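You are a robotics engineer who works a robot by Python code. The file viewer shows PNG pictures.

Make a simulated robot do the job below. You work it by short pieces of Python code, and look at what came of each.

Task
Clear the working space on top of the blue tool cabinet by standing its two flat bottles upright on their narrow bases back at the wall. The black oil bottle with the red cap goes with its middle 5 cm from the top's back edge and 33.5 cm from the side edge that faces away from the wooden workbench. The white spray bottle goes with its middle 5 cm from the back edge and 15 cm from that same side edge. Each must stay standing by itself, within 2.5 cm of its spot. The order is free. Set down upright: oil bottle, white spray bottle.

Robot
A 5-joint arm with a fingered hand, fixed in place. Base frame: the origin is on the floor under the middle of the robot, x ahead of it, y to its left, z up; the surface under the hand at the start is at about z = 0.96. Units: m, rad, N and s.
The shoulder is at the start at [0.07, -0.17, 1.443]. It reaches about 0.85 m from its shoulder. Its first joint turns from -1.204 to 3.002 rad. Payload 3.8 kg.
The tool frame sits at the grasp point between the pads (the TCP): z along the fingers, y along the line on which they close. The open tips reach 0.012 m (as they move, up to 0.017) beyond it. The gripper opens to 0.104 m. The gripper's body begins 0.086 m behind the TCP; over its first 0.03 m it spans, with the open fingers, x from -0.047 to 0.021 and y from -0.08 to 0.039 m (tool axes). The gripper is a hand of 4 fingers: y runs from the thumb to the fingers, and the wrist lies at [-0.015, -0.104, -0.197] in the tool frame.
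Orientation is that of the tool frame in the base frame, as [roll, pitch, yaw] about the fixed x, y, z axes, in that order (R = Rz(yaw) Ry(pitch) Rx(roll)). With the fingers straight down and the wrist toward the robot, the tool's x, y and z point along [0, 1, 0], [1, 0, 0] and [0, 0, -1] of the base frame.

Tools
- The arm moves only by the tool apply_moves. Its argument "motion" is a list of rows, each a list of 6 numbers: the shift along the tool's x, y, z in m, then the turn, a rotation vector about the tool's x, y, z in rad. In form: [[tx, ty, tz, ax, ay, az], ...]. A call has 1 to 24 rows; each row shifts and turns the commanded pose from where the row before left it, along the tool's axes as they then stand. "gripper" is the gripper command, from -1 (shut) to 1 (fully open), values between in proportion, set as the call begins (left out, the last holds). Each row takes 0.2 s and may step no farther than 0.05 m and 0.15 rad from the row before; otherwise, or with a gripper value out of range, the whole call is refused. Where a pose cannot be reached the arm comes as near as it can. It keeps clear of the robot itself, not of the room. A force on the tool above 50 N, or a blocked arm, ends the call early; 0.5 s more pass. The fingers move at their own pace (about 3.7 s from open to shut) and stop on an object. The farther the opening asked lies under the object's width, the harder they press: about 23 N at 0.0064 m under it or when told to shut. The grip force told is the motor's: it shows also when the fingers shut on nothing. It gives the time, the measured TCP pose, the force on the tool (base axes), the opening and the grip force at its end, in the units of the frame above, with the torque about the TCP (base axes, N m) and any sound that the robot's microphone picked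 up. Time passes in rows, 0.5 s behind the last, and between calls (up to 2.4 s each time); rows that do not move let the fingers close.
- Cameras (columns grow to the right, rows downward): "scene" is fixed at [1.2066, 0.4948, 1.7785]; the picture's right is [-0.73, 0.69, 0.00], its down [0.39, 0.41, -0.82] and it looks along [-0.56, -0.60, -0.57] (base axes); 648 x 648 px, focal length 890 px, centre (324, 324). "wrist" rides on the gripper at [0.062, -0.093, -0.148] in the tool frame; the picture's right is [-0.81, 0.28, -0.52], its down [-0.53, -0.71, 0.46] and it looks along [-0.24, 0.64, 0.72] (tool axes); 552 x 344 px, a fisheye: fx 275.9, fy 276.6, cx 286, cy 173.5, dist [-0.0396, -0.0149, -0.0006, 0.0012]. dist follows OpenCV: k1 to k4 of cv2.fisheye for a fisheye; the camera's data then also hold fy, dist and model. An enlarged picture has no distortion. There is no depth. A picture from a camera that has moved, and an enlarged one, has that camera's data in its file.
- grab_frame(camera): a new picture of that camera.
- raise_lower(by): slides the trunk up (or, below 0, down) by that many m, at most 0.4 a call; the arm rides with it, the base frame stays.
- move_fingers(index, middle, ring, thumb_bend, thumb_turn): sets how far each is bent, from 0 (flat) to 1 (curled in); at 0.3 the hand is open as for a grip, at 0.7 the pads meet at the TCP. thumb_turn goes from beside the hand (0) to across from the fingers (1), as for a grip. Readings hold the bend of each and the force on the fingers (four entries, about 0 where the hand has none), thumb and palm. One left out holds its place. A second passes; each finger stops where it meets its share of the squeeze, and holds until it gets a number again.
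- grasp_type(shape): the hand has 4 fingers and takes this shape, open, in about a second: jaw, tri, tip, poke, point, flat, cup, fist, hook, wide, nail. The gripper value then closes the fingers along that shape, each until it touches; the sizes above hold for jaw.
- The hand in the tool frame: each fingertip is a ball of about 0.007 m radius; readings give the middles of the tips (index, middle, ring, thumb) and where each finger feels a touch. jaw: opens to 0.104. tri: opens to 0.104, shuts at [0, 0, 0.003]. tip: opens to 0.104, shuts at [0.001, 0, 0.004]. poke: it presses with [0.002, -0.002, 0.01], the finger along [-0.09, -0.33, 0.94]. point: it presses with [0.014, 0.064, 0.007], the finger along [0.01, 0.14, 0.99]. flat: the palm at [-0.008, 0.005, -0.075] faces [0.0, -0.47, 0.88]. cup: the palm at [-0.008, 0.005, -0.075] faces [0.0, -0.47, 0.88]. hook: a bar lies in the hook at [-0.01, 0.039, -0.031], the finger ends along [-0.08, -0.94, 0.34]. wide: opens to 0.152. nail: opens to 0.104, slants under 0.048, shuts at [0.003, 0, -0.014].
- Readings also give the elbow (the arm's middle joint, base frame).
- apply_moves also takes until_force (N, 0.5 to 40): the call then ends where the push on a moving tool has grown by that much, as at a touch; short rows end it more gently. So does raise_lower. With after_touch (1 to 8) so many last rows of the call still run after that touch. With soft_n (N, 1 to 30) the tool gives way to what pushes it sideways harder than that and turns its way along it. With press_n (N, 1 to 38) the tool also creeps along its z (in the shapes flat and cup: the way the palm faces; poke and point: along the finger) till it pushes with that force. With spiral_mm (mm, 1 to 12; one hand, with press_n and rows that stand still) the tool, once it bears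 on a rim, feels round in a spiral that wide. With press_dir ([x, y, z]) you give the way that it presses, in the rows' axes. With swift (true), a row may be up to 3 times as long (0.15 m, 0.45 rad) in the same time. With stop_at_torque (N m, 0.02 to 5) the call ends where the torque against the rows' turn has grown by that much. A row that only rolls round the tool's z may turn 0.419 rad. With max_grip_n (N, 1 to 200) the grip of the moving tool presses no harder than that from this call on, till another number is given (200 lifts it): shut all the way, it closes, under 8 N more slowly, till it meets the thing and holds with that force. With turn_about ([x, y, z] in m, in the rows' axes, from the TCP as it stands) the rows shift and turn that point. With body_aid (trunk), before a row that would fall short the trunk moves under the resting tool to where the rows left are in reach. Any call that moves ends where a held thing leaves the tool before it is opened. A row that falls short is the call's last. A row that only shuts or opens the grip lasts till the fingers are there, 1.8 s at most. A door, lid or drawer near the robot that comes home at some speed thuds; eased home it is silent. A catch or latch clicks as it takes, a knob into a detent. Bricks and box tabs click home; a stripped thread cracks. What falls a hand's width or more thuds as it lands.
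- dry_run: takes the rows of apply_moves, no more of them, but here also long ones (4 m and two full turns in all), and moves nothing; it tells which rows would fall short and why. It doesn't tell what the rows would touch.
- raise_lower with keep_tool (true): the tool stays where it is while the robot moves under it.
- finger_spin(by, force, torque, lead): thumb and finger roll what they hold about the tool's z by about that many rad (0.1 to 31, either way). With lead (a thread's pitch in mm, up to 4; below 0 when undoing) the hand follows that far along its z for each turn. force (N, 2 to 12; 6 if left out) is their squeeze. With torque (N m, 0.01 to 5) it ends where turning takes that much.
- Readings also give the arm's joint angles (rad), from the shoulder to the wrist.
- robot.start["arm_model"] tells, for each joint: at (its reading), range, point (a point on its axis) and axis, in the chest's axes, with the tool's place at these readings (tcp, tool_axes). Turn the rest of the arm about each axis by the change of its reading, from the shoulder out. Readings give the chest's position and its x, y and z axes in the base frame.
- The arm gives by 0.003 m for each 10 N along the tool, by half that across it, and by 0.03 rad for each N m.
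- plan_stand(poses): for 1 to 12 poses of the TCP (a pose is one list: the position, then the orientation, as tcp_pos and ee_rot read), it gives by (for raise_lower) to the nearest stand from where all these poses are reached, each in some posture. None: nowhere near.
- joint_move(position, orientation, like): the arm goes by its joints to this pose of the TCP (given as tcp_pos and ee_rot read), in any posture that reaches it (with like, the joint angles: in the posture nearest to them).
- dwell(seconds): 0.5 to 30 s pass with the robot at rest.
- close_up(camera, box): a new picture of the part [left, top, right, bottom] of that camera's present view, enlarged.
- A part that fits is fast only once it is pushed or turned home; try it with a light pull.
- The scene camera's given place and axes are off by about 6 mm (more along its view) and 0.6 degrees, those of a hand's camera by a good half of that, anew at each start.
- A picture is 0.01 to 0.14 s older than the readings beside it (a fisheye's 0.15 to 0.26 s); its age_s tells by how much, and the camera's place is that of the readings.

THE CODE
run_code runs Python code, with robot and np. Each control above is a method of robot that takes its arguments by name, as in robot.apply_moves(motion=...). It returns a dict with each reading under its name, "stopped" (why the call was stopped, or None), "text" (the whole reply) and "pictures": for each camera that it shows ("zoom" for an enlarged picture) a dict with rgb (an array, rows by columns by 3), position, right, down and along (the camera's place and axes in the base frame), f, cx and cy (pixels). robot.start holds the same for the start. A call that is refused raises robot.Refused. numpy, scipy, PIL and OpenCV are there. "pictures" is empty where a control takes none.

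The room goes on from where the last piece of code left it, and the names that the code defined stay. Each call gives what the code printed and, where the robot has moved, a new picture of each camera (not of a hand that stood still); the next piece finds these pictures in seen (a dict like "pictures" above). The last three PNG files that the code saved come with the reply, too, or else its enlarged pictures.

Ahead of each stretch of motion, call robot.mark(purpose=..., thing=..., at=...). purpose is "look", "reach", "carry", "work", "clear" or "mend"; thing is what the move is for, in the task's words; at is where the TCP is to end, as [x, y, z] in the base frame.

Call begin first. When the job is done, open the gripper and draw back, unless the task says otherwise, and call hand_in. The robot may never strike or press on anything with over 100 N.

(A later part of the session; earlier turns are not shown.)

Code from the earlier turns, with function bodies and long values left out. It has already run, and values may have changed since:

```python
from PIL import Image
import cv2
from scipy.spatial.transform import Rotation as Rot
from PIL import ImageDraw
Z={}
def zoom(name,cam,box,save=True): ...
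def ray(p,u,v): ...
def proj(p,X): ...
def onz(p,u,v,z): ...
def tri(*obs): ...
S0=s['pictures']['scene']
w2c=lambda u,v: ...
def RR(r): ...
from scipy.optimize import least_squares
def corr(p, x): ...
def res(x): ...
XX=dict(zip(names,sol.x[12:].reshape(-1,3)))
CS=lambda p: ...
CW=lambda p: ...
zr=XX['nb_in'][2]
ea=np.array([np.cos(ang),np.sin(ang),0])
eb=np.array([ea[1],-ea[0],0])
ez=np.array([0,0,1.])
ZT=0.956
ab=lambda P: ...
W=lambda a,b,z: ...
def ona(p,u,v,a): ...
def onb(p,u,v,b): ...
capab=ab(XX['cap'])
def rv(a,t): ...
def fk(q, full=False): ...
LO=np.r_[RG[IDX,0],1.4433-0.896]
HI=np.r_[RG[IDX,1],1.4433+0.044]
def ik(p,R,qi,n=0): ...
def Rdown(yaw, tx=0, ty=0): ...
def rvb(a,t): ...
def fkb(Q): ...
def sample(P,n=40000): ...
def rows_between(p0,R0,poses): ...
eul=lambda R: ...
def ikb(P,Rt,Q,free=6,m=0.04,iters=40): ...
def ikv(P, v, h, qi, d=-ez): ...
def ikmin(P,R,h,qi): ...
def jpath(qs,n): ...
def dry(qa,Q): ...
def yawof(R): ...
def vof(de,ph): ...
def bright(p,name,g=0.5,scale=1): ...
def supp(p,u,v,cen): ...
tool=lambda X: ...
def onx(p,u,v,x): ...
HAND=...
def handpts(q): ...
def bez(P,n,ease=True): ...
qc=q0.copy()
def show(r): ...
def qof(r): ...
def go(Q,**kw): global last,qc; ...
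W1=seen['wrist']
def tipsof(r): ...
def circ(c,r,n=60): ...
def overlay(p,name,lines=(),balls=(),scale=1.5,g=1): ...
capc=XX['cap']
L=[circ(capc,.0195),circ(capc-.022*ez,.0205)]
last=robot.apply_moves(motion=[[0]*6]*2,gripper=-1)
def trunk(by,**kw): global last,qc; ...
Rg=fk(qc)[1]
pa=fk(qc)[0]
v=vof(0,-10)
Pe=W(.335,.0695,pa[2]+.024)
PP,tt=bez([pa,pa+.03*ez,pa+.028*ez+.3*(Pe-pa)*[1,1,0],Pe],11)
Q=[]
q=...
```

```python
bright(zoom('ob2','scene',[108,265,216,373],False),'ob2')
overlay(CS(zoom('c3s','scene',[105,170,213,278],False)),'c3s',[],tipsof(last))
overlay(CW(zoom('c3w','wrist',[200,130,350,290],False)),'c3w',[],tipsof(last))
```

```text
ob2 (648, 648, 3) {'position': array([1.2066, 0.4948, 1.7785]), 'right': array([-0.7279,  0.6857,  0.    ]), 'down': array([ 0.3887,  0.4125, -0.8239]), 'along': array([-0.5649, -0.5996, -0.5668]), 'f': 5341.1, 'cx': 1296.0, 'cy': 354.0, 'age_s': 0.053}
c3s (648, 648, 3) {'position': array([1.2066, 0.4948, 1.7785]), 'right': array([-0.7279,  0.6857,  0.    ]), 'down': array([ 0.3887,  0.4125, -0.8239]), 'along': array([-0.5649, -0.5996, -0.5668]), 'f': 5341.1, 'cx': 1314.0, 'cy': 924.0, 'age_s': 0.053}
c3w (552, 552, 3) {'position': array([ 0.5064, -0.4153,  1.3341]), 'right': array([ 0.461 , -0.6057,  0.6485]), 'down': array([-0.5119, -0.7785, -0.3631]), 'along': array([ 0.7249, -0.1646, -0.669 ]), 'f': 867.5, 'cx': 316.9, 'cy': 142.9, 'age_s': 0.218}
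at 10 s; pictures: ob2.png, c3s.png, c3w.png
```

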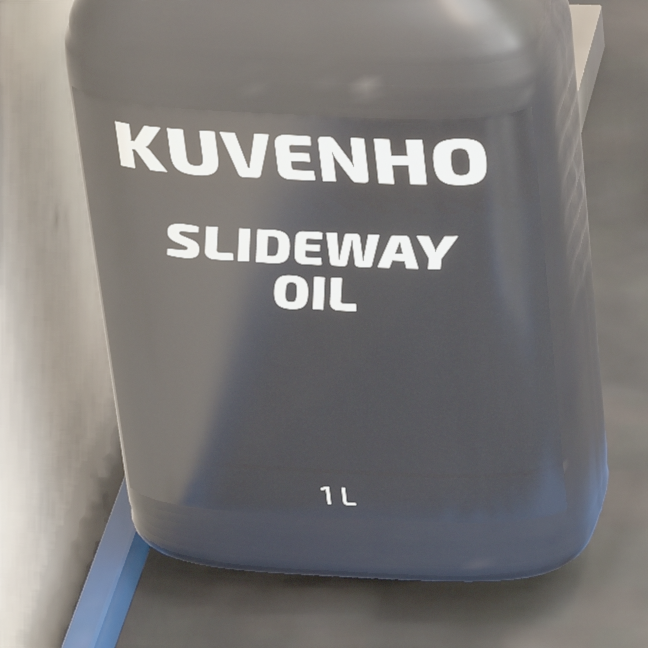

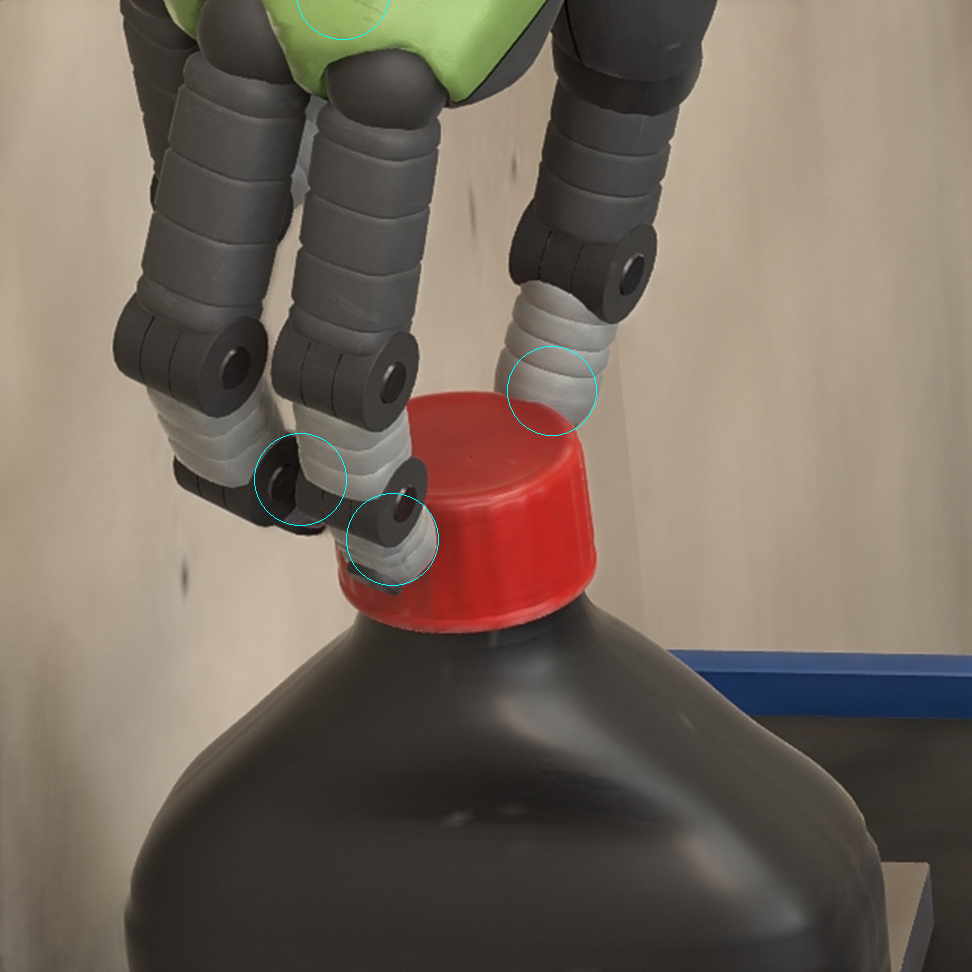

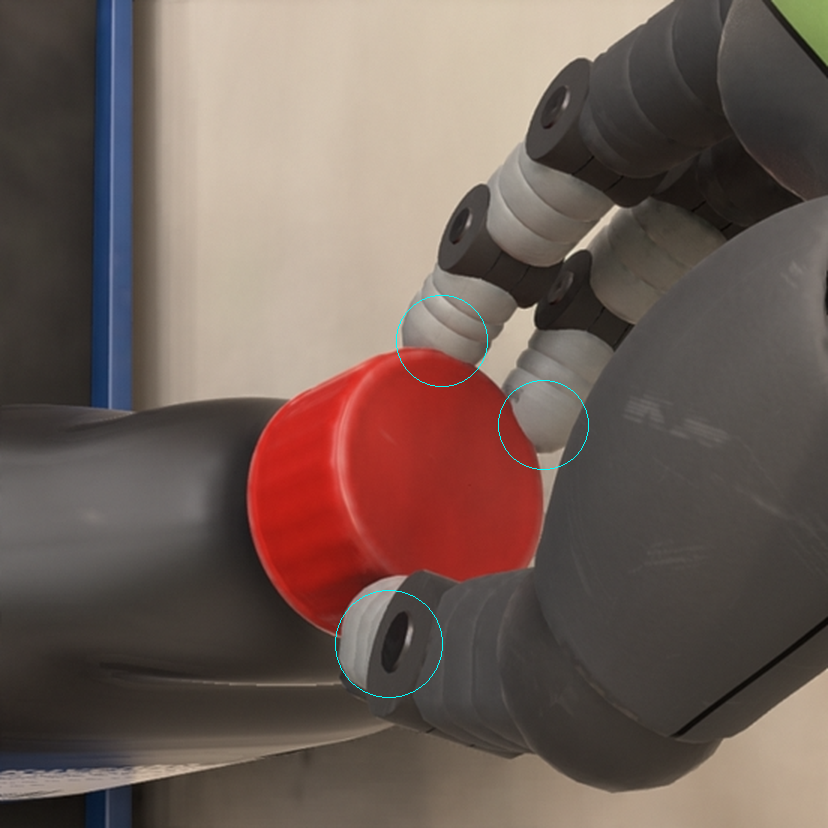

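```python
HW,HT,NN=.0585,.027,3.6
def blobs(p,th=170):
    g=cv2.cvtColor(p['rgb'],cv2.COLOR_RGB2GRAY);n,lab,st,ce=cv2.connectedComponentsWithStats((p['rgb'].min(2)>th).astype(np.uint8))
    return np.array([ce[i]+.5 for i in range(1,n) if 15<st[i,4]<5000])
def onface(p,u,v,sgn):
    a=capab[0]+sgn*HT
    for i in range(8):
        X=ona(p,u,v,a);t=min(abs(ab(X)[1]-capab[1])/HW,.95);a=capab[0]+sgn*HT*(1-t**NN)**(1/NN)
    return X
B0=blobs(Z['ob']);B0=B0[(B0[:,0]>90)&(B0[:,0]<500)&(B0[:,1]<490)&(B0[:,1]>80)]
F3=np.array([onface(CS(Z['ob']),u,v,-1) for u,v in B0])
lab3=np.array([onface(CW(Z['ow']),432/2,708/2,1),onface(CW(Z['ow']),311/2,895/2,1)]);print(ab(lab3))
C0=W(capab[0],capab[1],ZT)
def oilpose(ps,guess,wobs,sobs):
    A=cv2.getAffineTransform(np.float32([[125,118],[468,124],[328,468]]),np.float32(guess))
    B=blobs(ps);G=np.c_[B0,np.ones(len(B0))]@A.T;D=np.linalg.norm(G[:,None]-B[None],axis=2);j=D.argmin(1);ok=D.min(1)<7
    def T(x,X): return (np.atleast_2d(X)-C0)@Rot.from_rotvec(x[3]*ea+x[4]*eb+x[5]*ez).as_matrix().T+W(*x[:3])
    def f(x):
        r=list((proj(CS(ps),T(x,F3[ok]))-B[j[ok]]).ravel()/.5)
        for p,X,uv,sg in wobs+sobs: r+=list((proj(p,T(x,X))[0]-uv)/sg)
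        return r
    so=least_squares(f,[.335,.07,.97,0,0,0],x_scale=.01);print(ok.sum(),so.fun.round(1)[-10:],np.std(so.fun));x=so.x
    print('base',x[:3],'rot about a,b,z deg',np.degrees(x[3:]),'cap',ab(T(x,capc)));return x
x=oilpose(Z['ob2'],[[140,147],[461,161],[339,496]],
 [(CW(Z['c3w']),capc,(441/1.5,470/1.5),5),(CW(Z['o2w']),lab3[1],(228/1.5,501/1.5),2)],[(CS(Z['c3s']),capc,(455/1.5,448/1.5),2)])
print(ab(last['tcp_pos']))
for uv in[(76,110),(100,290),(128,490),(605,430),(585,150)]: print(uv,supp(CS(Z['ob2']),*uv,x[:2]))
```

```text
[[0.2944 0.1664 1.0611]
 [0.2945 0.166  0.9786]]
20 [-0.2 -0.5  0.1 -0.2  0.3  1.5 -2.3 -1.8 -0.1  0.4] 0.5458609241628657
base [0.3366 0.0685 0.9693] rot about a,b,z deg [ 0.3315  0.3322 -2.2089] cap [[0.3352 0.0698 1.1976]]
[0.3368 0.0678 1.1997]
(76, 110) (np.float64(-107.0), np.float64(0.0587))
(100, 290) (np.float64(-107.1), np.float64(0.0595))
(128, 490) (np.float64(-107.1), np.float64(0.0601))
(605, 430) (np.float64(79.0), np.float64(0.0599))
(585, 150) (np.float64(79.1), np.float64(0.0611))
at 10 s; pictures: none, as the robot has not moved
```

```python
h_before=qc[5]
trunk(-0.017,until_force=9)
print(last['text'][:200])
bright(zoom('ob3','scene',[108,265,216,373],False),'ob3')
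bright(zoom('o3w','wrist',[120,150,320,330],False),'o3w',0.7,1.5)
```

```text
{'stopped': 'the force on the tool changed by as much as was asked; the commanded pose is now the measured one', 'time': 12.1, 'tcp_pos': [0.6198, -0.4725, 1.1873], 'ee_rot': [3.136, 0.169, 1.856], 'wrist_force': [0.6, -0.8, -4.8], 'moment': [0.03, -0.03, -0.04], 'gripper_width': 0.0283, 'gripper_force': 22.9, 'shape': 'tri', 'bend': [0.58, 0.6, 1.0, 0.58, 1.0], 'finger forces': [13.2, 12.8, 0.0, 0.0, 22.3, 0.0], 'fingertips': [[0.0089, 0.0212, 0.0039], [-0.0112, 0.0198, 0.0044], [-0.0249, -0.0044, -0.065], [-0.0023, -0.024, 0.0028]], 'touch': [[0.0082, 0.0193, 0.0044], [-0.0081, 0.0175, 0.0047], None, [-0.0014, -0.0204, 0.0031]], 'joint angles': [-0.855, 2.388, 0.0, 1.243, 0.0, 0.391, 2.059], 'elbow': [0.2767, -0.4029, 1.5233], 'trunk travel left (down, up)': [-0.835, 0.105], 'chest position': [0.0011, -0.0004, 1.3818]}
time: 12.1
tcp_pos: [0.6198, -0.4725, 1.1873]
ee_rot: [3.136, 0.169, 1.856]
wrist_force: [0.6, -0.8, -4.8]
moment: [0.03, -0.03, -0.04]
gripper_width: 0.0283
gripper_force: 22.9
shape: tri
bend: [0.58
ob3 (648, 648, 3) {'position': array([1.2066, 0.4948, 1.7785]), 'right': array([-0.7279,  0.6857,  0.    ]), 'down': array([ 0.3887,  0.4125, -0.8239]), 'along': array([-0.5649, -0.5996, -0.5668]), 'f': 5341.1, 'cx': 1296.0, 'cy': 354.0, 'age_s': 0.083}
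o3w (552, 552, 3) {'position': array([ 0.5051, -0.4165,  1.3203]), 'right': array([ 0.4598, -0.6067,  0.6484]), 'down': array([-0.5122, -0.7777, -0.3645]), 'along': array([ 0.7254, -0.1645, -0.6684]), 'f': 561.0, 'cx': 472.3, 'cy': 81.6, 'age_s': 0.215}
at 12 s; pictures: scene, wrist, ob3.png, o3w.png
```

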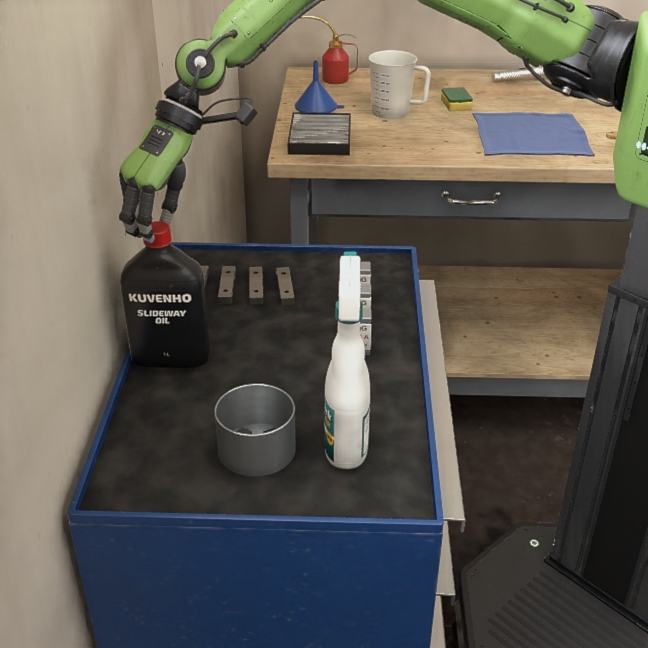

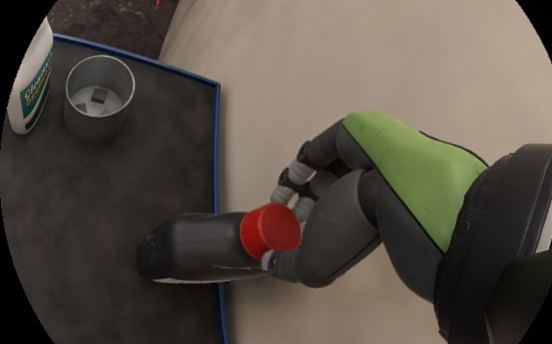

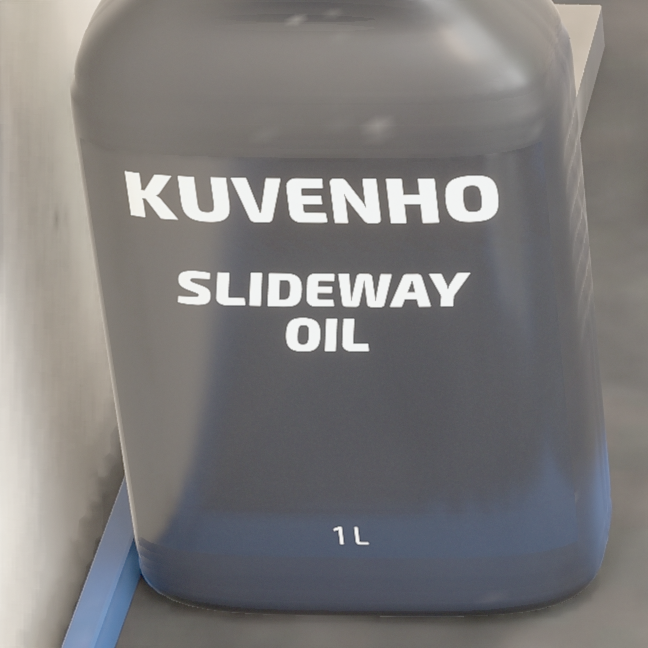

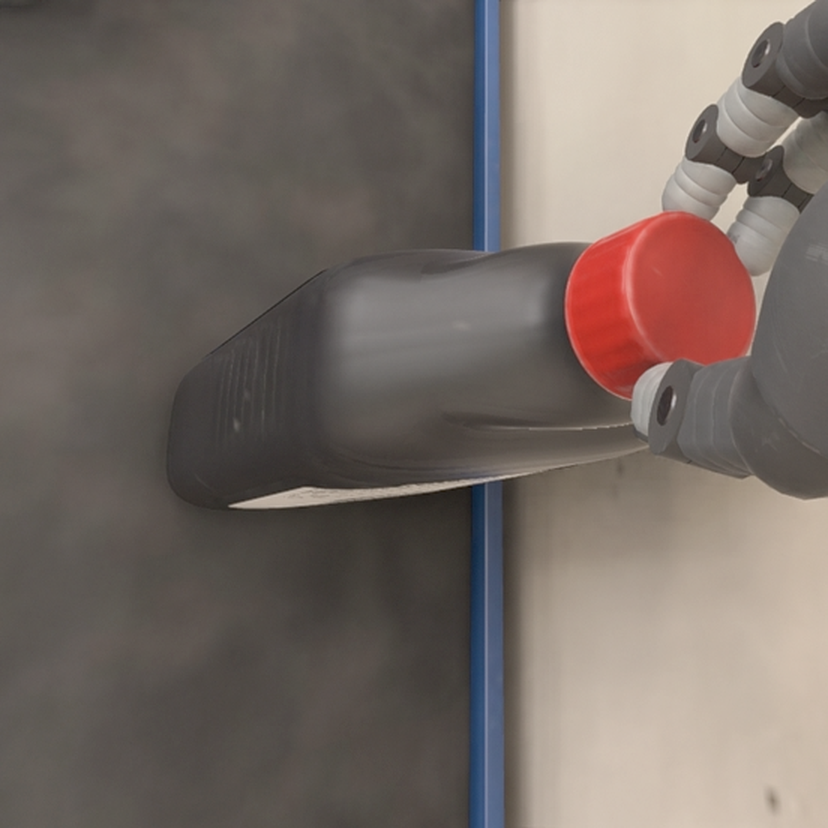

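```python
x=oilpose(Z['ob3'],[[150,196],[474,198],[351,536]],
 [(CW(Z['o3w']),capc,(691/1.5,291/1.5),4),(CW(Z['o3w']),lab3[1],(228/1.5,505/1.5),2)],[])
for uv in[(78,150),(105,350),(137,550),(608,470),(585,200)]: print(uv,supp(CS(Z['ob3']),*uv,x[:2]))
p=CW(Z['o3w']);print('rim outer from wrist',ab(onz(p,499/1.5,20/1.5,zr)),ab(onz(p,504/1.5,800/1.5,zr)))
p=CW(Z['o2w']);print('rim outer from wrist',ab(onz(p,488/1.5,20/1.5,zr)),ab(onz(p,488/1.5,800/1.5,zr)))
```

```text
20 [-0.7 -0.6 -0.8 -1.2  1.5  1.3  0.3  0.7 -0.4 -0.6] 0.49311132447702466
base [0.3379 0.0686 0.9561] rot about a,b,z deg [0.0759 0.2133 1.3111] cap [[0.3371 0.0689 1.1844]]
(78, 150) (np.float64(-107.1), np.float64(0.0601))
(105, 350) (np.float64(-107.1), np.float64(0.0609))
(137, 550) (np.float64(-107.1), np.float64(0.0605))
(608, 470) (np.float64(79.0), np.float64(0.0594))
(585, 200) (np.float64(79.0), np.float64(0.0597))
rim outer from wrist [ 0.1323 -0.001   0.9667] [ 0.4756 -0.0011  0.9667]
rim outer from wrist [ 0.124  -0.0017  0.9667] [ 0.4764 -0.0021  0.9667]
at 12 s; pictures: none, as the robot has not moved
```

```python
pw=CW(Z['sp1w']);ps=CS(Z['sp2'])
for n,a_,b_ in[('seam rear',(328,247),(96,225)),('tail wall-side',(265,452),(204,353)),('front top wall-side',(275,70),(27,372))]:
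    X,e=tri((ps,*a_),(pw,*b_));print(n,ab(X),e)
zt=tri((ps,328,247),(pw,96,225))[0][2]
for n,uv in[('seam front',(332,60)),('fl',(272,80)),('fr',(391,80)),('rl',(266,310)),('rr',(389,313)),('noz',(332,40))]: print(n,ab(onz(ps,*uv,zt)))
for n,uv in[('top rear',(168,272)),('tail top',(205,340)),('tail bot',(203,357)),('bot mid',(180,355)),('bot2',(150,385)),('bot front',(78,424)),('top front',(27,372)),('rib1t',(136,328)),('rib1b',(145,364)),('rib4t',(160,302)),('rib4b',(171,337))]:
    print(n,ab(onb(pw,*uv,.3295)))
print('collar',ab(ona(ps,244,400,.153)),ab(ona(ps,406,400,.153)))
p=CS(Z['spray']);print('body',[supp(p,*uv,np.array([.153,.341])) for uv in[(256,450),(378,440),(257,560),(373,560)]])
print('base w1',[ab(onz(CW(W1),u,v,ZT)) for u,v in[(33,194),(42,196),(50,193)]])
print('tin rim',[ab(tri((CS(S0),255.5,408.5),(CW(W1),119.5,151))[0])])
zoom('fuse','scene',[300,240,420,360]);
```

```text
seam rear [0.1243 0.3408 1.2267] [0.0004, 0.0004]
tail wall-side [0.1138 0.3295 1.1855] [0.0, 0.0]
front top wall-side [0.1936 0.3296 1.2261] [0.0001, 0.0001]
seam front [0.1971 0.3411 1.2267]
fl [0.1885 0.329  1.2267]
fr [0.1894 0.3533 1.2267]
rl [0.1015 0.3296 1.2267]
rr [0.1012 0.353  1.2267]
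noz [0.2054 0.3411 1.2267]
top rear [0.1195 0.3295 1.2201]
tail top [0.1098 0.3295 1.1893]
tail bot [0.1155 0.3295 1.1846]
bot mid [0.1307 0.3295 1.1944]
bot2 [0.1545 0.3295 1.1963]
bot front [0.1909 0.3295 1.2069]
top front [0.1939 0.3295 1.2264]
rib1t [0.1482 0.3295 1.2144]
rib1b [0.152  0.3295 1.2033]
rib4t [0.1304 0.3295 1.2147]
rib4b [0.1319 0.3295 1.2025]
collar [0.153  0.3246 1.1717] [0.153  0.3577 1.1725]
body [(np.float64(-91.9), np.float64(0.0296)), (np.float64(91.8), np.float64(0.0299)), (np.float64(-91.9), np.float64(0.029)), (np.float64(91.8), np.float64(0.0297))]
base w1 [array([0.1995, 0.3523, 0.956 ]), array([0.1994, 0.335 , 0.956 ]), array([0.1925, 0.3214, 0.956 ])]
tin rim [array([0.1396, 0.2201, 1.0257])]
fuse (648, 648, 3) {'position': array([1.2066, 0.4948, 1.7785]), 'right': array([-0.7279,  0.6857,  0.    ]), 'down': array([ 0.3887,  0.4125, -0.8239]), 'along': array([-0.5649, -0.5996, -0.5668]), 'f': 4807.0, 'cx': 129.6, 'cy': 453.6, 'age_s': 0.083}
at 12 s; pictures: fuse.png
```

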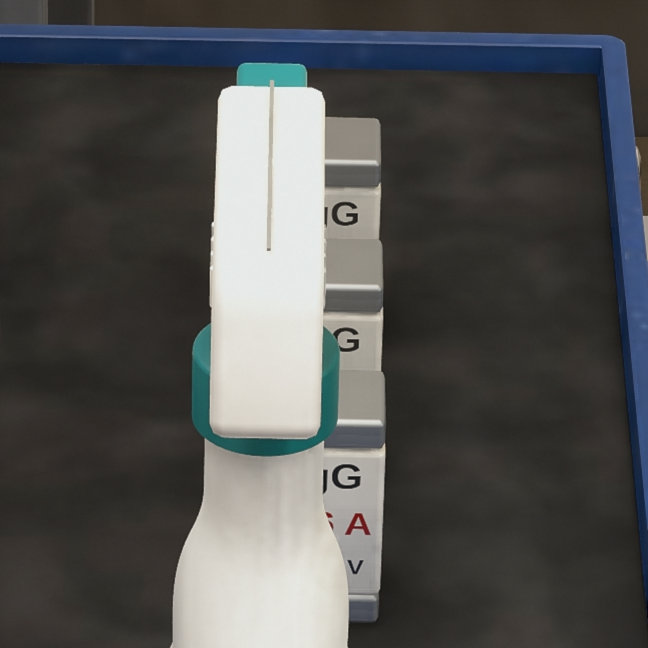

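```python
g=robot.grab_frame(camera='wrist');show(g)
d1=robot.dwell(seconds=0.5);show(d1)
for n,uv,b_ in[('trig tip',(127,511),.335),('trig tip2',(50,492),.347),('trig top back',(85,428),.335),('collar R',(207,440),.341),('noz',(38,415),.334)]: print(n,ab(onb(pw,*uv,b_)))
print('collar',supp(pw,207,440,np.array([.152,.341])),supp(pw,190,398,np.array([.152,.341])),'neck',supp(pw,205,455,np.array([.152,.341])),supp(pw,108,455,np.array([.152,.341])))
p=CS(Z['spray'])
for uv in[(291,235),(290,255),(280,280),(275,305),(274,322),(265,350),(257,390)]: print(uv,ab(ona(p,*uv,.152)))
print('collar bottom front',ab(ona(ps,325,477,.1355)))
```

```text
{'stopped': None, 'taken': ''}
{'stopped': None, 'time': 12.6, 'tcp_pos': [0.6202, -0.4722, 1.1876], 'ee_rot': [3.136, 0.17, 1.858], 'wrist_force': [0.5, -0.8, -5.9], 'mean force': [0.48, -0.73, -5.85], 'moment': [0.01, -0.01, 0.01], 'gripper_width': 0.0279, 'gripper_force': 22.7, 'shape': 'tri', 'bend': [0.58, 0.6, 1.0, 0.58, 1.0], 'finger forces': [11.4, 12.4, 0.0, 0.1, 20.7, 0.1], 'fingertips': [[0.0089, 0.0212, 0.0039], [-0.0091, 0.0203, 0.0045], [-0.0249, -0.0044, -0.065], [-0.0018, -0.0253, 0.003]], 'touch': [[0.0087, 0.017, 0.0042], [-0.0056, 0.0175, 0.0041], None, [-0.0009, -0.0198, 0.0035]], 'joint angles': [-0.855, 2.389, 0.0, 1.243, 0.0, 0.391, 2.061], 'elbow': [0.2773, -0.3989, 1.5241], 'trunk travel left (down, up)': [-0.835, 0.105], 'chest position': [0.0011, -0.0004, 1.3819]}
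trig tip [0.1896 0.335  1.1569]
trig tip2 [0.1938 0.347  1.1655]
trig top back [0.182 0.335 1.194]
collar R [0.1116 0.341  1.1234]
noz [0.1939 0.334  1.2093]
collar (np.float64(-116.0), np.float64(0.0177)) (np.float64(-116.1), np.float64(0.0177)) neck (np.float64(-116.9), np.float64(0.0152)) (np.float64(54.5), np.float64(0.0119))
(291, 235) [0.152  0.3274 1.1495]
(290, 255) [0.152  0.327  1.1383]
(280, 280) [0.152  0.3225 1.1239]
(275, 305) [0.152  0.3202 1.1095]
(274, 322) [0.152  0.3198 1.0995]
(265, 350) [0.152  0.3156 1.0828]
(257, 390) [0.152  0.3119 1.0585]
collar bottom front [0.1355 0.3414 1.165 ]
at 13 s; pictures: scene, wrist
```

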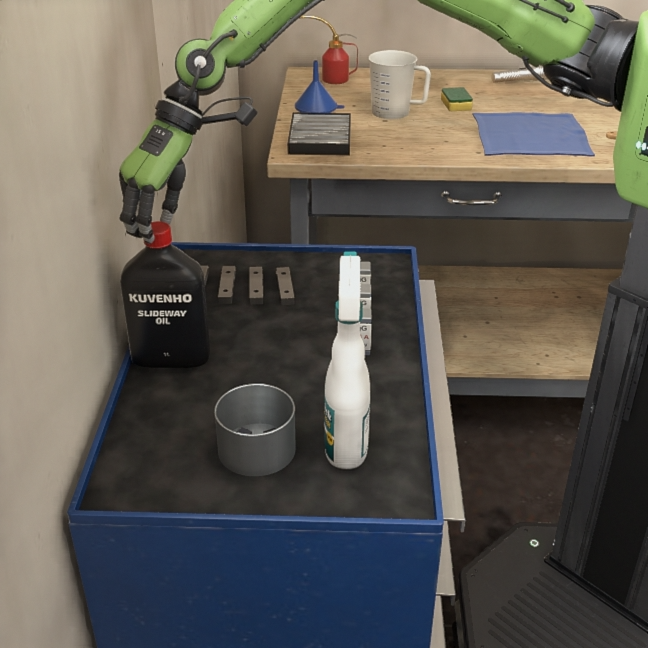

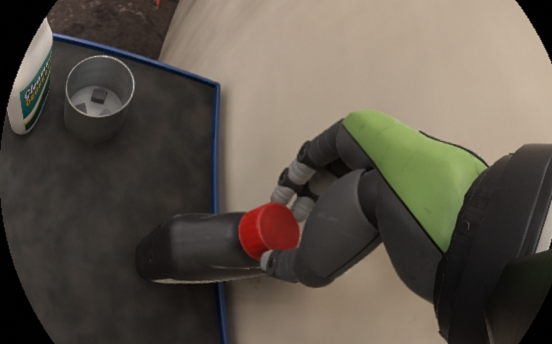

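```python
d2=robot.dwell(seconds=1.5);show(d2)
```

```text
{'stopped': None, 'time': 14.1, 'tcp_pos': [0.6202, -0.4722, 1.1878], 'ee_rot': [3.136, 0.17, 1.858], 'wrist_force': [0.0, -0.2, -5.9], 'mean force': [0.33, -0.53, -5.66], 'moment': [0.0, 0.02, -0.01], 'gripper_width': 0.028, 'gripper_force': 23.6, 'shape': 'tri', 'bend': [0.58, 0.6, 1.0, 0.56, 1.0], 'finger forces': [12.2, 11.8, 0.1, 0.0, 20.6, 0.1], 'fingertips': [[0.0089, 0.0212, 0.0039], [-0.0075, 0.0202, 0.0044], [-0.0249, -0.0044, -0.065], [0.0003, -0.0254, 0.0027]], 'touch': [[0.0081, 0.0178, 0.0036], [-0.0062, 0.0173, 0.0032], None, [0.001, -0.0199, 0.003]], 'joint angles': [-0.855, 2.389, 0.0, 1.241, 0.0, 0.391, 2.061], 'elbow': [0.2786, -0.4021, 1.525], 'trunk travel left (down, up)': [-0.835, 0.105], 'chest position': [0.0009, -0.0004, 1.3819]}
at 14 s; pictures: scene, wrist
```

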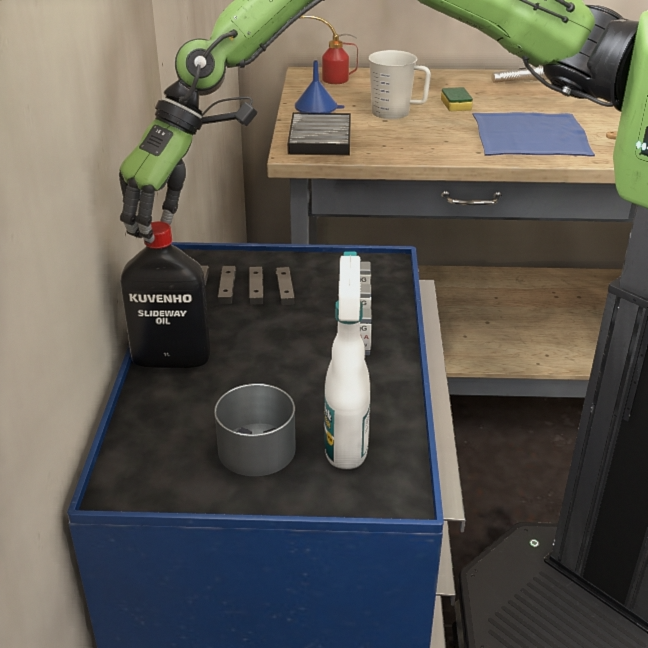

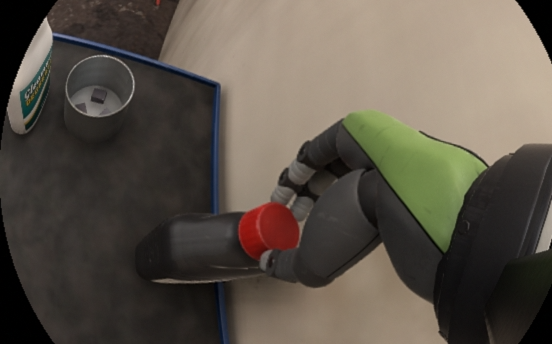

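```python
def spgrasp(P,h,yaw=-45.15,qi=None,de=0):
    def f(x):
        a,B=fk(np.r_[x[:5],h]);return np.r_[a-P,0.3*Rot.from_matrix(B@Rdown(yaw,de,x[5]*57.3).T).as_rotvec()]
    r=least_squares(f,[.4,0.,2.,-1.4,1.,.9] if qi is None else qi,bounds=(np.r_[LO[:5],-3],np.r_[HI[:5],3]))
    return np.r_[r.x[:5],h],r.x[5]*57.3,np.linalg.norm(r.fun)
for h in(1.48,1.43,1.3818,1.33,1.28,1.2):
    q,ph,e=spgrasp(W(.154,.341,1.207),h);o=[];qq=q
    for b_,z_ in[(.341,1.25),(.33,1.30),(.27,1.31),(.2,1.31),(.13,1.31),(.07,1.29),(.056,1.25),(.056,1.207)]:
        qq,e2=ikv(W(.153,b_,z_),vof(0,ph),h,qq);o.append((round(float(yawof(fk(qq)[1]))+45.15,1),round(float(e2),4)))
    print(h,q.round(2),round(ph,1),round(e,4),o,qq.round(2))
```

```text
1.48 [ 0.19  0.05  2.2  -1.44  1.07  1.48] 43.5 0.0 [(-0.1, 0.0), (-1.6, 0.0), (-7.9, 0.0), (-13.7, 0.0), (-18.1, 0.0), (-20.5, 0.0), (-20.5, 0.0), (-19.8, 0.0)] [ 0.74  0.32  1.19 -1.02  1.3   1.48]
1.43 [ 0.32  0.05  2.26 -1.64  1.06  1.43] 42.9 0.0 [(-0.1, 0.0), (-1.5, 0.0), (-7.9, 0.0), (-13.8, 0.0), (-18.1, 0.0), (-20.5, 0.0), (-20.8, 0.0), (-20.4, 0.0)] [ 0.81  0.33  1.25 -1.16  1.28  1.43]
1.3818 [ 0.46  0.05  2.3  -1.82  1.05  1.38] 42.5 0.0 [(0.0, 0.0), (-1.1, 0.0145), (-7.7, 0.0), (-13.6, 0.0), (-17.7, 0.0), (-20.1, 0.0), (-20.7, 0.0), (-20.6, 0.0)] [ 0.89  0.33  1.29 -1.27  1.25  1.38]
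1.33 [ 0.62  0.05  2.31 -1.99  1.04  1.33] 42.3 0.0 [(0.3, 0.0197), (-0.7, 0.0396), (-7.0, 0.0182), (-13.0, 0.0), (-16.9, 0.0), (-19.2, 0.0), (-20.2, 0.0), (-20.5, 0.0)] [ 0.99  0.33  1.29 -1.38  1.21  1.33]
1.28 [ 0.71  0.03  2.33 -2.01  1.1   1.28] 48.8 0.0129 [(-2.8, 0.0272), (-3.8, 0.0442), (-9.7, 0.0206), (-15.3, 0.0), (-19.1, 0.0), (-21.5, 0.0), (-22.6, 0.0), (-23.0, 0.0)] [ 1.02  0.34  1.35 -1.39  1.29  1.28]
1.2 [ 0.85  0.01  2.36 -2.01  1.22  1.2 ] 60.7 0.0293 [(-6.8, 0.0278), (-7.7, 0.0393), (-13.2, 0.0125), (-18.2, 0.0), (-21.9, 0.0), (-24.3, 0.0), (-25.5, 0.0), (-26.0, 0.0)] [ 1.09  0.35  1.42 -1.37  1.42  1.2 ]
at 14 s; pictures: none, as the robot has not moved
```

```python
robot.mark(purpose='clear',thing='oil bottle',at=[0.620,-0.472,1.279])
last=robot.apply_moves(motion=[[0]*6],gripper=0.1);show(last)
qc=qof(last)
trunk(0.09)
def cmdpose():
    key='fingertips at the last pose, as now bent (base frame)'
    T=lambda d:np.array(robot.dry_run(motion=[[float(x) for x in d]+[0,0,0]])[key])
    Ts=[(T(3.5*e),T(-3.5*e)) for e in np.eye(3)]
    R=np.stack([(a-b).mean(0)/7 for a,b in Ts],1);R=Rot.from_matrix(R).as_matrix()
    t=np.mean([(a+b)/2 for a,b in Ts],0)
    P=t-np.array(last['fingertips'])@R.T
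    return np.median(P,0),R
pc,Rc=cmdpose();print(pc,eul(Rc));print(ik(pc,Rc,qc),qc)
bright(zoom('ob4','scene',[108,265,216,373],False),'ob4')
```

```text
{'stopped': None, 'time': 15.5, 'tcp_pos': [0.62, -0.4727, 1.188], 'ee_rot': [3.137, 0.172, 1.856], 'wrist_force': [-0.1, -0.2, 0.1], 'mean force': [0.25, -0.32, -1.31], 'moment': [0.01, 0.02, 0.02], 'gripper_width': 0.0567, 'gripper_force': 0.1, 'shape': 'tri', 'bend': [0.48, 0.48, 0.95, 0.48, 1.0], 'finger forces': [0.0, 0.1, 0.0, 0.0, 0.0, 0.0], 'fingertips': [[0.0089, 0.0364, 0.0039], [-0.0079, 0.0362, 0.0047], [-0.0255, -0.0071, -0.0559], [0.0001, -0.0372, 0.003]], 'joint angles': [-0.859, 2.391, 0.0, 1.241, 0.0, 0.387, 2.061], 'elbow': [0.2756, -0.4033, 1.5208], "joints allow a turn about the tool's z of": [0.0, 0.0], 'trunk travel left (down, up)': [-0.835, 0.105], 'chest position': [0.0016, -0.0006, 1.3816]}
{'stopped': None, 'time': 17.1, 'tcp_pos': [0.6198, -0.4722, 1.2766], 'ee_rot': [3.139, 0.172, 1.855], 'wrist_force': [0.1, -0.2, 0.4], 'moment': [0.01, -0.01, -0.01], 'gripper_width': 0.0572, 'gripper_force': 0.0, 'shape': 'tri', 'bend': [0.48, 0.48, 0.95, 0.48, 1.0], 'finger forces': [0.0, 0.0, 0.0, 0.0, 0.0, 0.1], 'fingertips': [[0.0089, 0.0364, 0.0039], [-0.0079, 0.0362, 0.0047], [-0.025, -0.0073, -0.0549], [0.0001, -0.0372, 0.003]], 'joint angles': [-0.862, 2.391, 0.0, 1.243, 0.0, 0.384, 2.063], 'elbow': [0.2768, -0.3999, 1.6131], 'trunk travel left (down, up)': [-0.925, 0.015], 'chest position': [0.0006, -0.0008, 1.473]}
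Traceback (most recent call last):
  File "code31", line 13, in <module>
    pc,Rc=cmdpose();print(pc,eul(Rc));print(ik(pc,Rc,qc),qc)
          ~~~~~~~^^
  File "code31", line 8, in cmdpose
    Ts=[(T(3.5*e),T(-3.5*e)) for e in np.eye(3)]
         ~^^^^^^^
  File "code31", line 7, in <lambda>
    T=lambda d:np.array(robot.dry_run(motion=[[float(x) for x in d]+[0,0,0]])[key])
                        ~~~~~~~~~~~~~^^^^^^^^^^^^^^^^^^^^^^^^^^^^^^^^^^^^^^^^
Refused: 3.5 is not a number from -1.5 to 1.5
at 17 s; pictures: scene, wrist
```

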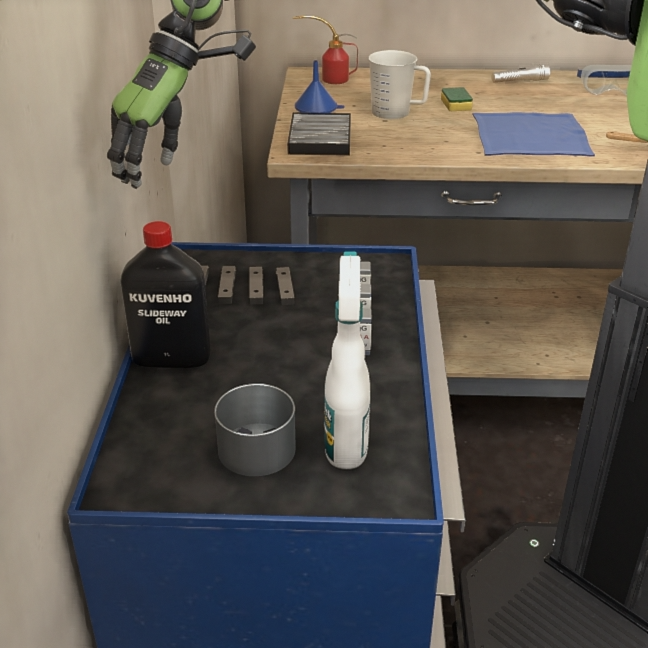

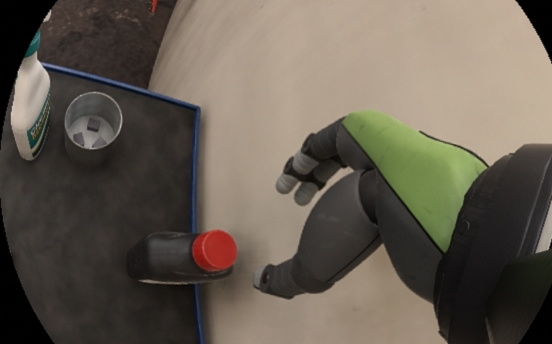

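```python
def cmdpose():
    key='fingertips at the last pose, as now bent (base frame)'
    T=lambda d:np.array(robot.dry_run(motion=[[float(x) for x in d]+[0,0,0]]*2)[key])
    Ts=[(T(1.49*e),T(-1.49*e)) for e in np.eye(3)]
    R=np.stack([(a-b).mean(0)/5.96 for a,b in Ts],1);R=Rot.from_matrix(R).as_matrix()
    t=np.mean([(a+b)/2 for a,b in Ts],0)
    P=t-np.array(last['fingertips'])@R.T
    return np.median(P,0),R
pc,Rc=cmdpose();print(pc,eul(Rc));print(ik(pc,Rc,qc),qc)
zoom('ob4','scene',[108,265,216,373],False);pz=zoom('o4w','wrist',[120,180,280,330],False)
print(np.abs(Z['ob4']['rgb'].astype(float)-Z['ob3']['rgb']).mean(),blobs(Z['ob4'])[-3:],blobs(Z['ob3'])[-3:])
h=1.4718
qs=ik(pc,Rc,qc)[0];qs[5]=h
PG=W(.155,.3411,1.2085)
qg,phg,e=spgrasp(PG,h);Rsg=fk(qg)[1];print(qg,phg,e)
qh,phh,e=spgrasp(PG-0.055*Rsg[:,2]+0.0*ez,h);print(qh,phh,e,ab(fk(qh)[0]))
def boxd(H,lo,hi): return np.linalg.norm(np.maximum(np.maximum(np.array(lo)-H,H-np.array(hi)),0),axis=-1)
def clr(Q):
    p,R,pts,axs=fkb(Q);H=ab(p[:,None]+np.einsum('nij,kj->nki',R,HAND[:,:3]))
    return (H[...,1]+.008-HAND[:,3]).min(1),(boxd(H,[.31,.01,.9],[.366,.128,1.185])-HAND[:,3]).min(1),(boxd(H,[.11,.329,.9],[.212,.353,1.227])-HAND[:,3]).min(1)
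N=24
def mk(x):
    C=np.linspace(qs,qh,6);C[1:5,:5]+=x.reshape(4,5);return np.vstack([qs,bez(C,N)[0]])
def f(x):
    Q=mk(x);p,R,_,_=fkb(Q);w,o,sp=clr(Q)
    dr=Rot.from_matrix(R[:-1].transpose(0,2,1)@R[1:]).as_rotvec()
    return np.r_[np.diff(p,axis=0).ravel()*10,dr.ravel()*1.0,np.diff(Q,axis=0).ravel()*1.0,20*np.maximum(0,np.minimum(.05,.012+np.arange(N+1)*.005)-w),20*np.maximum(0,.04-o),20*np.maximum(0,.025-sp),5*np.maximum(0,Q[:,:5]-HI[:5]+.1).ravel()]
so=least_squares(f,np.zeros(20));QT=mk(so.x);p,R,pts,_=fkb(QT)
rows=np.array(rows_between(pc,Rc,[fk(q) for q in QT[1:]]))
print(np.c_[QT[1:,:5],ab(p)[1:],np.array(clr(QT)).T[1:],np.linalg.norm(rows[:,:3],axis=1),np.linalg.norm(rows[:,3:],axis=1),ab(pts[1:,2])].round(3))
print(robot.dry_run(motion=rows.tolist())['text'])
```

```text
[ 0.6195 -0.4717  1.2776] [3.133973899728432, 0.17475081148882032, 1.8538478266524288]
(array([-0.8586,  2.3904,  1.2415,  0.3842,  2.062 ,  1.4723]), np.float64(3.222596696040532e-10)) [-0.859   2.391   1.241   0.387   2.061   1.4716]
ob4 (648, 648, 3) {'position': array([1.2066, 0.4948, 1.7785]), 'right': array([-0.7279,  0.6857,  0.    ]), 'down': array([ 0.3887,  0.4125, -0.8239]), 'along': array([-0.5649, -0.5996, -0.5668]), 'f': 5341.1, 'cx': 1296.0, 'cy': 354.0, 'age_s': 0.092}
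o4w (552, 552, 3) {'position': array([ 0.5047, -0.4155,  1.4102]), 'right': array([ 0.4604, -0.6052,  0.6495]), 'down': array([-0.5143, -0.7781, -0.3606]), 'along': array([ 0.7236, -0.168 , -0.6695]), 'f': 672.6, 'cx': 566.3, 'cy': 1.5, 'age_s': 0.224}
6.1607534103033075 [[  8.3223 524.4137]
 [343.037  534.5926]
 [360.9706 537.4804]] [[  6.8632 525.4233]
 [340.2931 534.3621]
 [358.125  536.75  ]]
[ 0.2134  0.0552  2.2171 -1.4826  1.0676  1.4718] 43.19703517194005 2.2116523680348423e-10
[ 0.3482  0.1258  2.3242 -1.8332  1.0025  1.4718] 34.09674314056228 1.960878058610419e-11 [0.1926 0.3411 1.2486]
[[-0.809  2.347  1.324  0.32   2.051  0.337  0.078  1.277  0.024  0.081  0.256  0.01   0.051  0.546  0.363  1.615]
 [-0.75   2.289  1.42   0.241  2.033  0.339  0.09   1.277  0.035  0.077  0.252  0.012  0.064  0.569  0.367  1.615]
 [-0.687  2.217  1.523  0.152  2.006  0.34   0.104  1.276  0.049  0.073  0.246  0.014  0.073  0.595  0.371  1.611]
 [-0.623  2.132  1.626  0.059  1.971  0.339  0.12   1.275  0.064  0.071  0.24   0.015  0.081  0.623  0.375  1.602]
 [-0.56   2.036  1.724 -0.036  1.929  0.338  0.135  1.273  0.079  0.071  0.228  0.015  0.085  0.651  0.381  1.585]
 [-0.501  1.931  1.812 -0.13   1.88   0.336  0.149  1.272  0.093  0.075  0.213  0.015  0.088  0.677  0.386  1.563]
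 [-0.446  1.819  1.89  -0.22   1.827  0.333  0.162  1.271  0.105  0.081  0.199  0.013  0.088  0.7    0.393  1.535]
 [-0.395  1.703  1.957 -0.307  1.772  0.329  0.174  1.269  0.116  0.088  0.185  0.012  0.087  0.718  0.4    1.502]
 [-0.349  1.585  2.016 -0.389  1.716  0.325  0.184  1.267  0.126  0.096  0.171  0.012  0.085  0.731  0.409  1.466]
 [-0.307  1.466  2.067 -0.47   1.66   0.32   0.194  1.264  0.135  0.1    0.157  0.012  0.082  0.738  0.419  1.429]
 [-0.268  1.347  2.115 -0.55   1.604  0.314  0.205  1.261  0.145  0.098  0.142  0.012  0.078  0.739  0.43   1.392]
 [-0.231  1.23   2.161 -0.633  1.547  0.307  0.216  1.259  0.155  0.097  0.126  0.013  0.074  0.736  0.442  1.355]
 [-0.195  1.113  2.207 -0.721  1.488  0.3    0.227  1.256  0.166  0.097  0.11   0.014  0.07   0.727  0.454  1.319]
 [-0.159  0.998  2.253 -0.815  1.427  0.293  0.24   1.255  0.178  0.099  0.094  0.014  0.067  0.713  0.468  1.286]
 [-0.122  0.884  2.298 -0.916  1.364  0.285  0.252  1.254  0.191  0.103  0.078  0.015  0.065  0.695  0.482  1.255]
 [-0.083  0.773  2.34  -1.025  1.3    0.278  0.265  1.253  0.203  0.108  0.065  0.014  0.065  0.673  0.496  1.227]
 [-0.04   0.664  2.375 -1.139  1.237  0.271  0.277  1.252  0.215  0.114  0.054  0.014  0.068  0.646  0.509  1.204]
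 [ 0.008  0.559  2.401 -1.257  1.177  0.264  0.289  1.251  0.227  0.12   0.044  0.014  0.072  0.617  0.52   1.184]
 [ 0.061  0.461  2.416 -1.375  1.123  0.255  0.3    1.248  0.238  0.126  0.034  0.014  0.076  0.585  0.529  1.17 ]
 [ 0.118  0.371  2.417 -1.489  1.078  0.245  0.31   1.246  0.247  0.134  0.025  0.015  0.08   0.552  0.536  1.161]
 [ 0.179  0.292  2.405 -1.595  1.044  0.232  0.32   1.245  0.255  0.144  0.021  0.016  0.081  0.519  0.54   1.157]
 [ 0.24   0.223  2.383 -1.69   1.021  0.218  0.328  1.245  0.262  0.154  0.025  0.016  0.078  0.489  0.541  1.157]
 [ 0.298  0.168  2.354 -1.77   1.008  0.205  0.335  1.246  0.269  0.165  0.034  0.016  0.071  0.462  0.541  1.161]
 [ 0.348  0.126  2.324 -1.833  1.003  0.193  0.341  1.249  0.274  0.175  0.04   0.014  0.058  0.441  0.539  1.165]]
every row is in reach
fingertips at the last pose, as now bent (base frame): [[0.561, -0.196, 1.25], [0.551, -0.206, 1.241], [0.487, -0.209, 1.28], [0.504, -0.15, 1.246]]
at 17 s; pictures: scene, wrist, 094_zoom.png, 095_zoom.png
```

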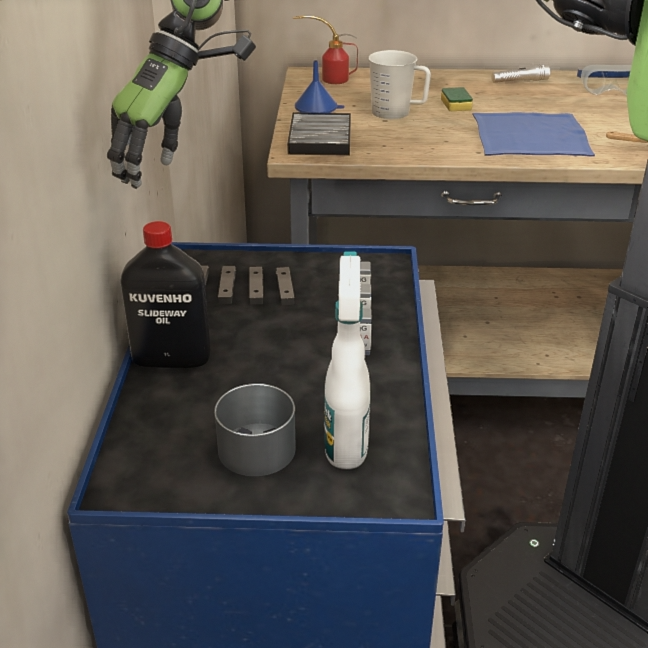

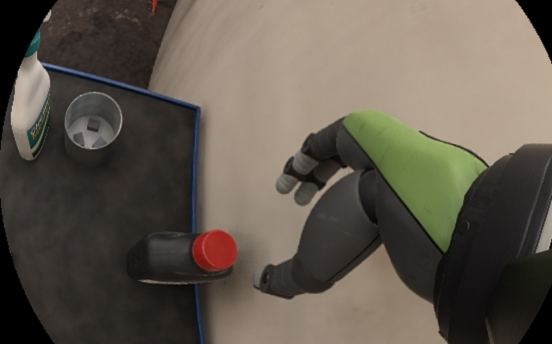

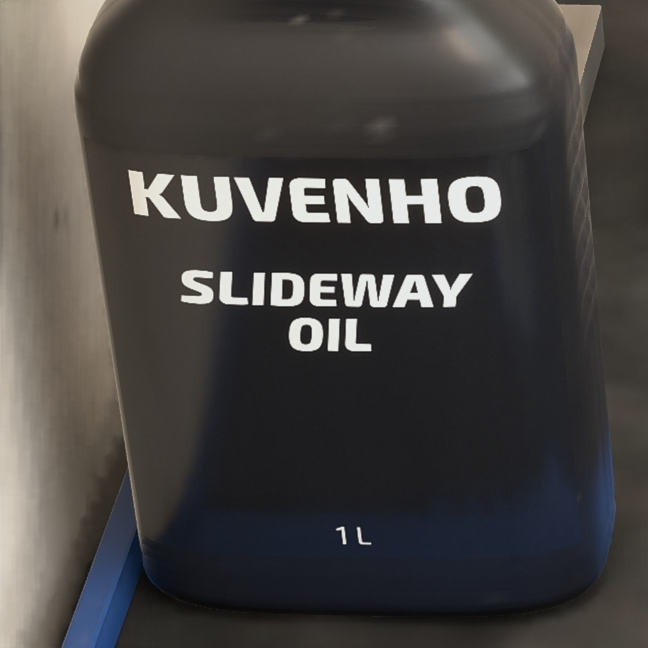

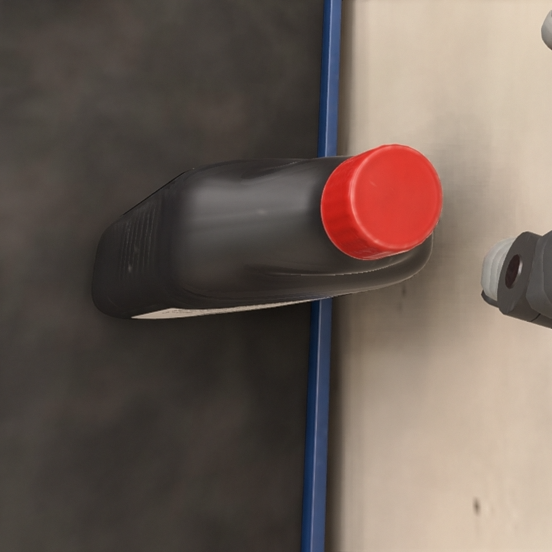

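```python
HAND=np.vstack([HAND,[[0,-.037,.003,.009],[.009,.036,.004,.008],[-.008,.036,.004,.008],[-.028,.042,0,.008]]])
qh,phh,e=spgrasp(W(.195,.3411,1.262),h);print(qh,phh,e)
def f(x):
    Q=mk(x);p,R,_,_=fkb(Q);w,o,sp=clr(Q)
    dr=Rot.from_matrix(R[:-1].transpose(0,2,1)@R[1:]).as_rotvec()
    return np.r_[np.diff(p,axis=0).ravel()*10,dr.ravel()*1.0,np.diff(Q,axis=0).ravel()*1.0,20*np.maximum(0,np.minimum(.05,.012+np.arange(N+1)*.005)-w),20*np.maximum(0,.04-o),20*np.maximum(0,.03-sp),5*np.maximum(0,Q[:,:5]-HI[:5]+.1).ravel()]
so=least_squares(f,np.zeros(20));QT=mk(so.x)
rows=np.array(rows_between(pc,Rc,[fk(q) for q in QT[1:]]))
print(np.array(clr(QT))[:,1:].min(1),np.linalg.norm(rows[:,3:],axis=1).max())
t=robot.dry_run(motion=rows.tolist())['text'];print(t);assert t.startswith('every') and e<1e-4
robot.mark(purpose='reach',thing='white spray bottle',at=[float(x) for x in PG])
last=robot.move_fingers(ring=0.44);show(last)
pc2,Rc2=cmdpose();print(pc2-pc,Rot.from_matrix(Rc2@Rc.T).as_rotvec())
def go(Q,start=None,**kw):
    global qc,last
    rows=rows_between(*(start or fk(qc)),[fk(q) for q in Q])
    t=robot.dry_run(motion=rows)['text']
    assert t.startswith('every'),t
    last=robot.apply_moves(motion=rows,**kw);qc=np.array(Q[-1]).copy();show(last)
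    print('q err',qof(last)-qc,'pos err',np.array(last['tcp_pos'])-fk(qc)[0],'rot err',Rot.from_matrix(RR(last)@fk(qc)[1].T).as_rotvec())
    return last
r=go(QT[1:],start=(pc,Rc2))
```

```text
[ 0.3925  0.1293  2.3362 -1.8977  0.9912  1.4718] 33.35030953318626 1.8681357982260775e-10
[0.0233 0.0739 0.0283] 0.09631322394169962
every row is in reach
fingertips at the last pose, as now bent (base frame): [[0.559, -0.198, 1.264], [0.549, -0.208, 1.254], [0.486, -0.21, 1.294], [0.502, -0.151, 1.259]]
{'stopped': None, 'time': 18.4, 'tcp_pos': [0.6191, -0.4722, 1.2773], 'ee_rot': [3.137, 0.174, 1.855], 'wrist_force': [0.3, 0.4, -0.1], 'mean force': [-0.24, 0.09, -0.01], 'moment': [0.04, 0.01, 0.02], 'gripper_width': 0.058, 'gripper_force': 0.0, 'shape': 'fingers', 'bend': [0.48, 0.48, 0.81, 0.48, 1.0], 'finger forces': [0.1, 0.0, 0.0, 0.0, 0.1, 0.0], 'fingertips': [[0.0089, 0.0364, 0.0039], [-0.0079, 0.0362, 0.0047], [-0.0264, 0.0011, -0.0324], [0.0001, -0.0372, 0.003]], 'joint angles': [-0.86, 2.393, 0.0, 1.241, 0.0, 0.384, 2.063], 'elbow': [0.277, -0.4011, 1.6151], 'trunk travel left (down, up)': [-0.925, 0.015], 'chest position': [0.0004, -0.0006, 1.473]}
[-0.     -0.0001 -0.0001] [-0. -0.  0.]
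{'stopped': None, 'time': 23.8, 'tcp_pos': [0.5275, -0.1786, 1.2625], 'ee_rot': [-3.138, -0.578, 0.784], 'wrist_force': [0.4, 0.0, 0.4], 'moment': [-0.01, -0.02, -0.01], 'gripper_width': 0.058, 'gripper_force': 0.0, 'shape': 'fingers', 'bend': [0.48, 0.48, 0.44, 0.48, 1.0], 'finger forces': [0.0, 0.0, 0.0, 0.0, 0.0, 0.0], 'fingertips': [[0.0089, 0.0364, 0.0039], [-0.0079, 0.0362, 0.0047], [-0.0266, 0.0413, -0.0008], [0.0001, -0.0372, 0.003]], 'joint angles': [0.4, 0.127, 0.0, 2.339, 0.0, -1.909, 0.986], 'elbow': [0.2304, -0.2109, 1.1723], "joints allow a turn about the tool's z of": [0.0, 0.0], 'trunk travel left (down, up)': [-0.925, 0.015], 'chest position': [0.0001, -0.0008, 1.4708]}
q err [ 0.0075 -0.0023  0.0028 -0.0113 -0.0052 -0.001 ] pos err [0.0005 0.0005 0.0005] rot err [-0.0007  0.005   0.0032]
at 24 s; pictures: scene, wrist
```

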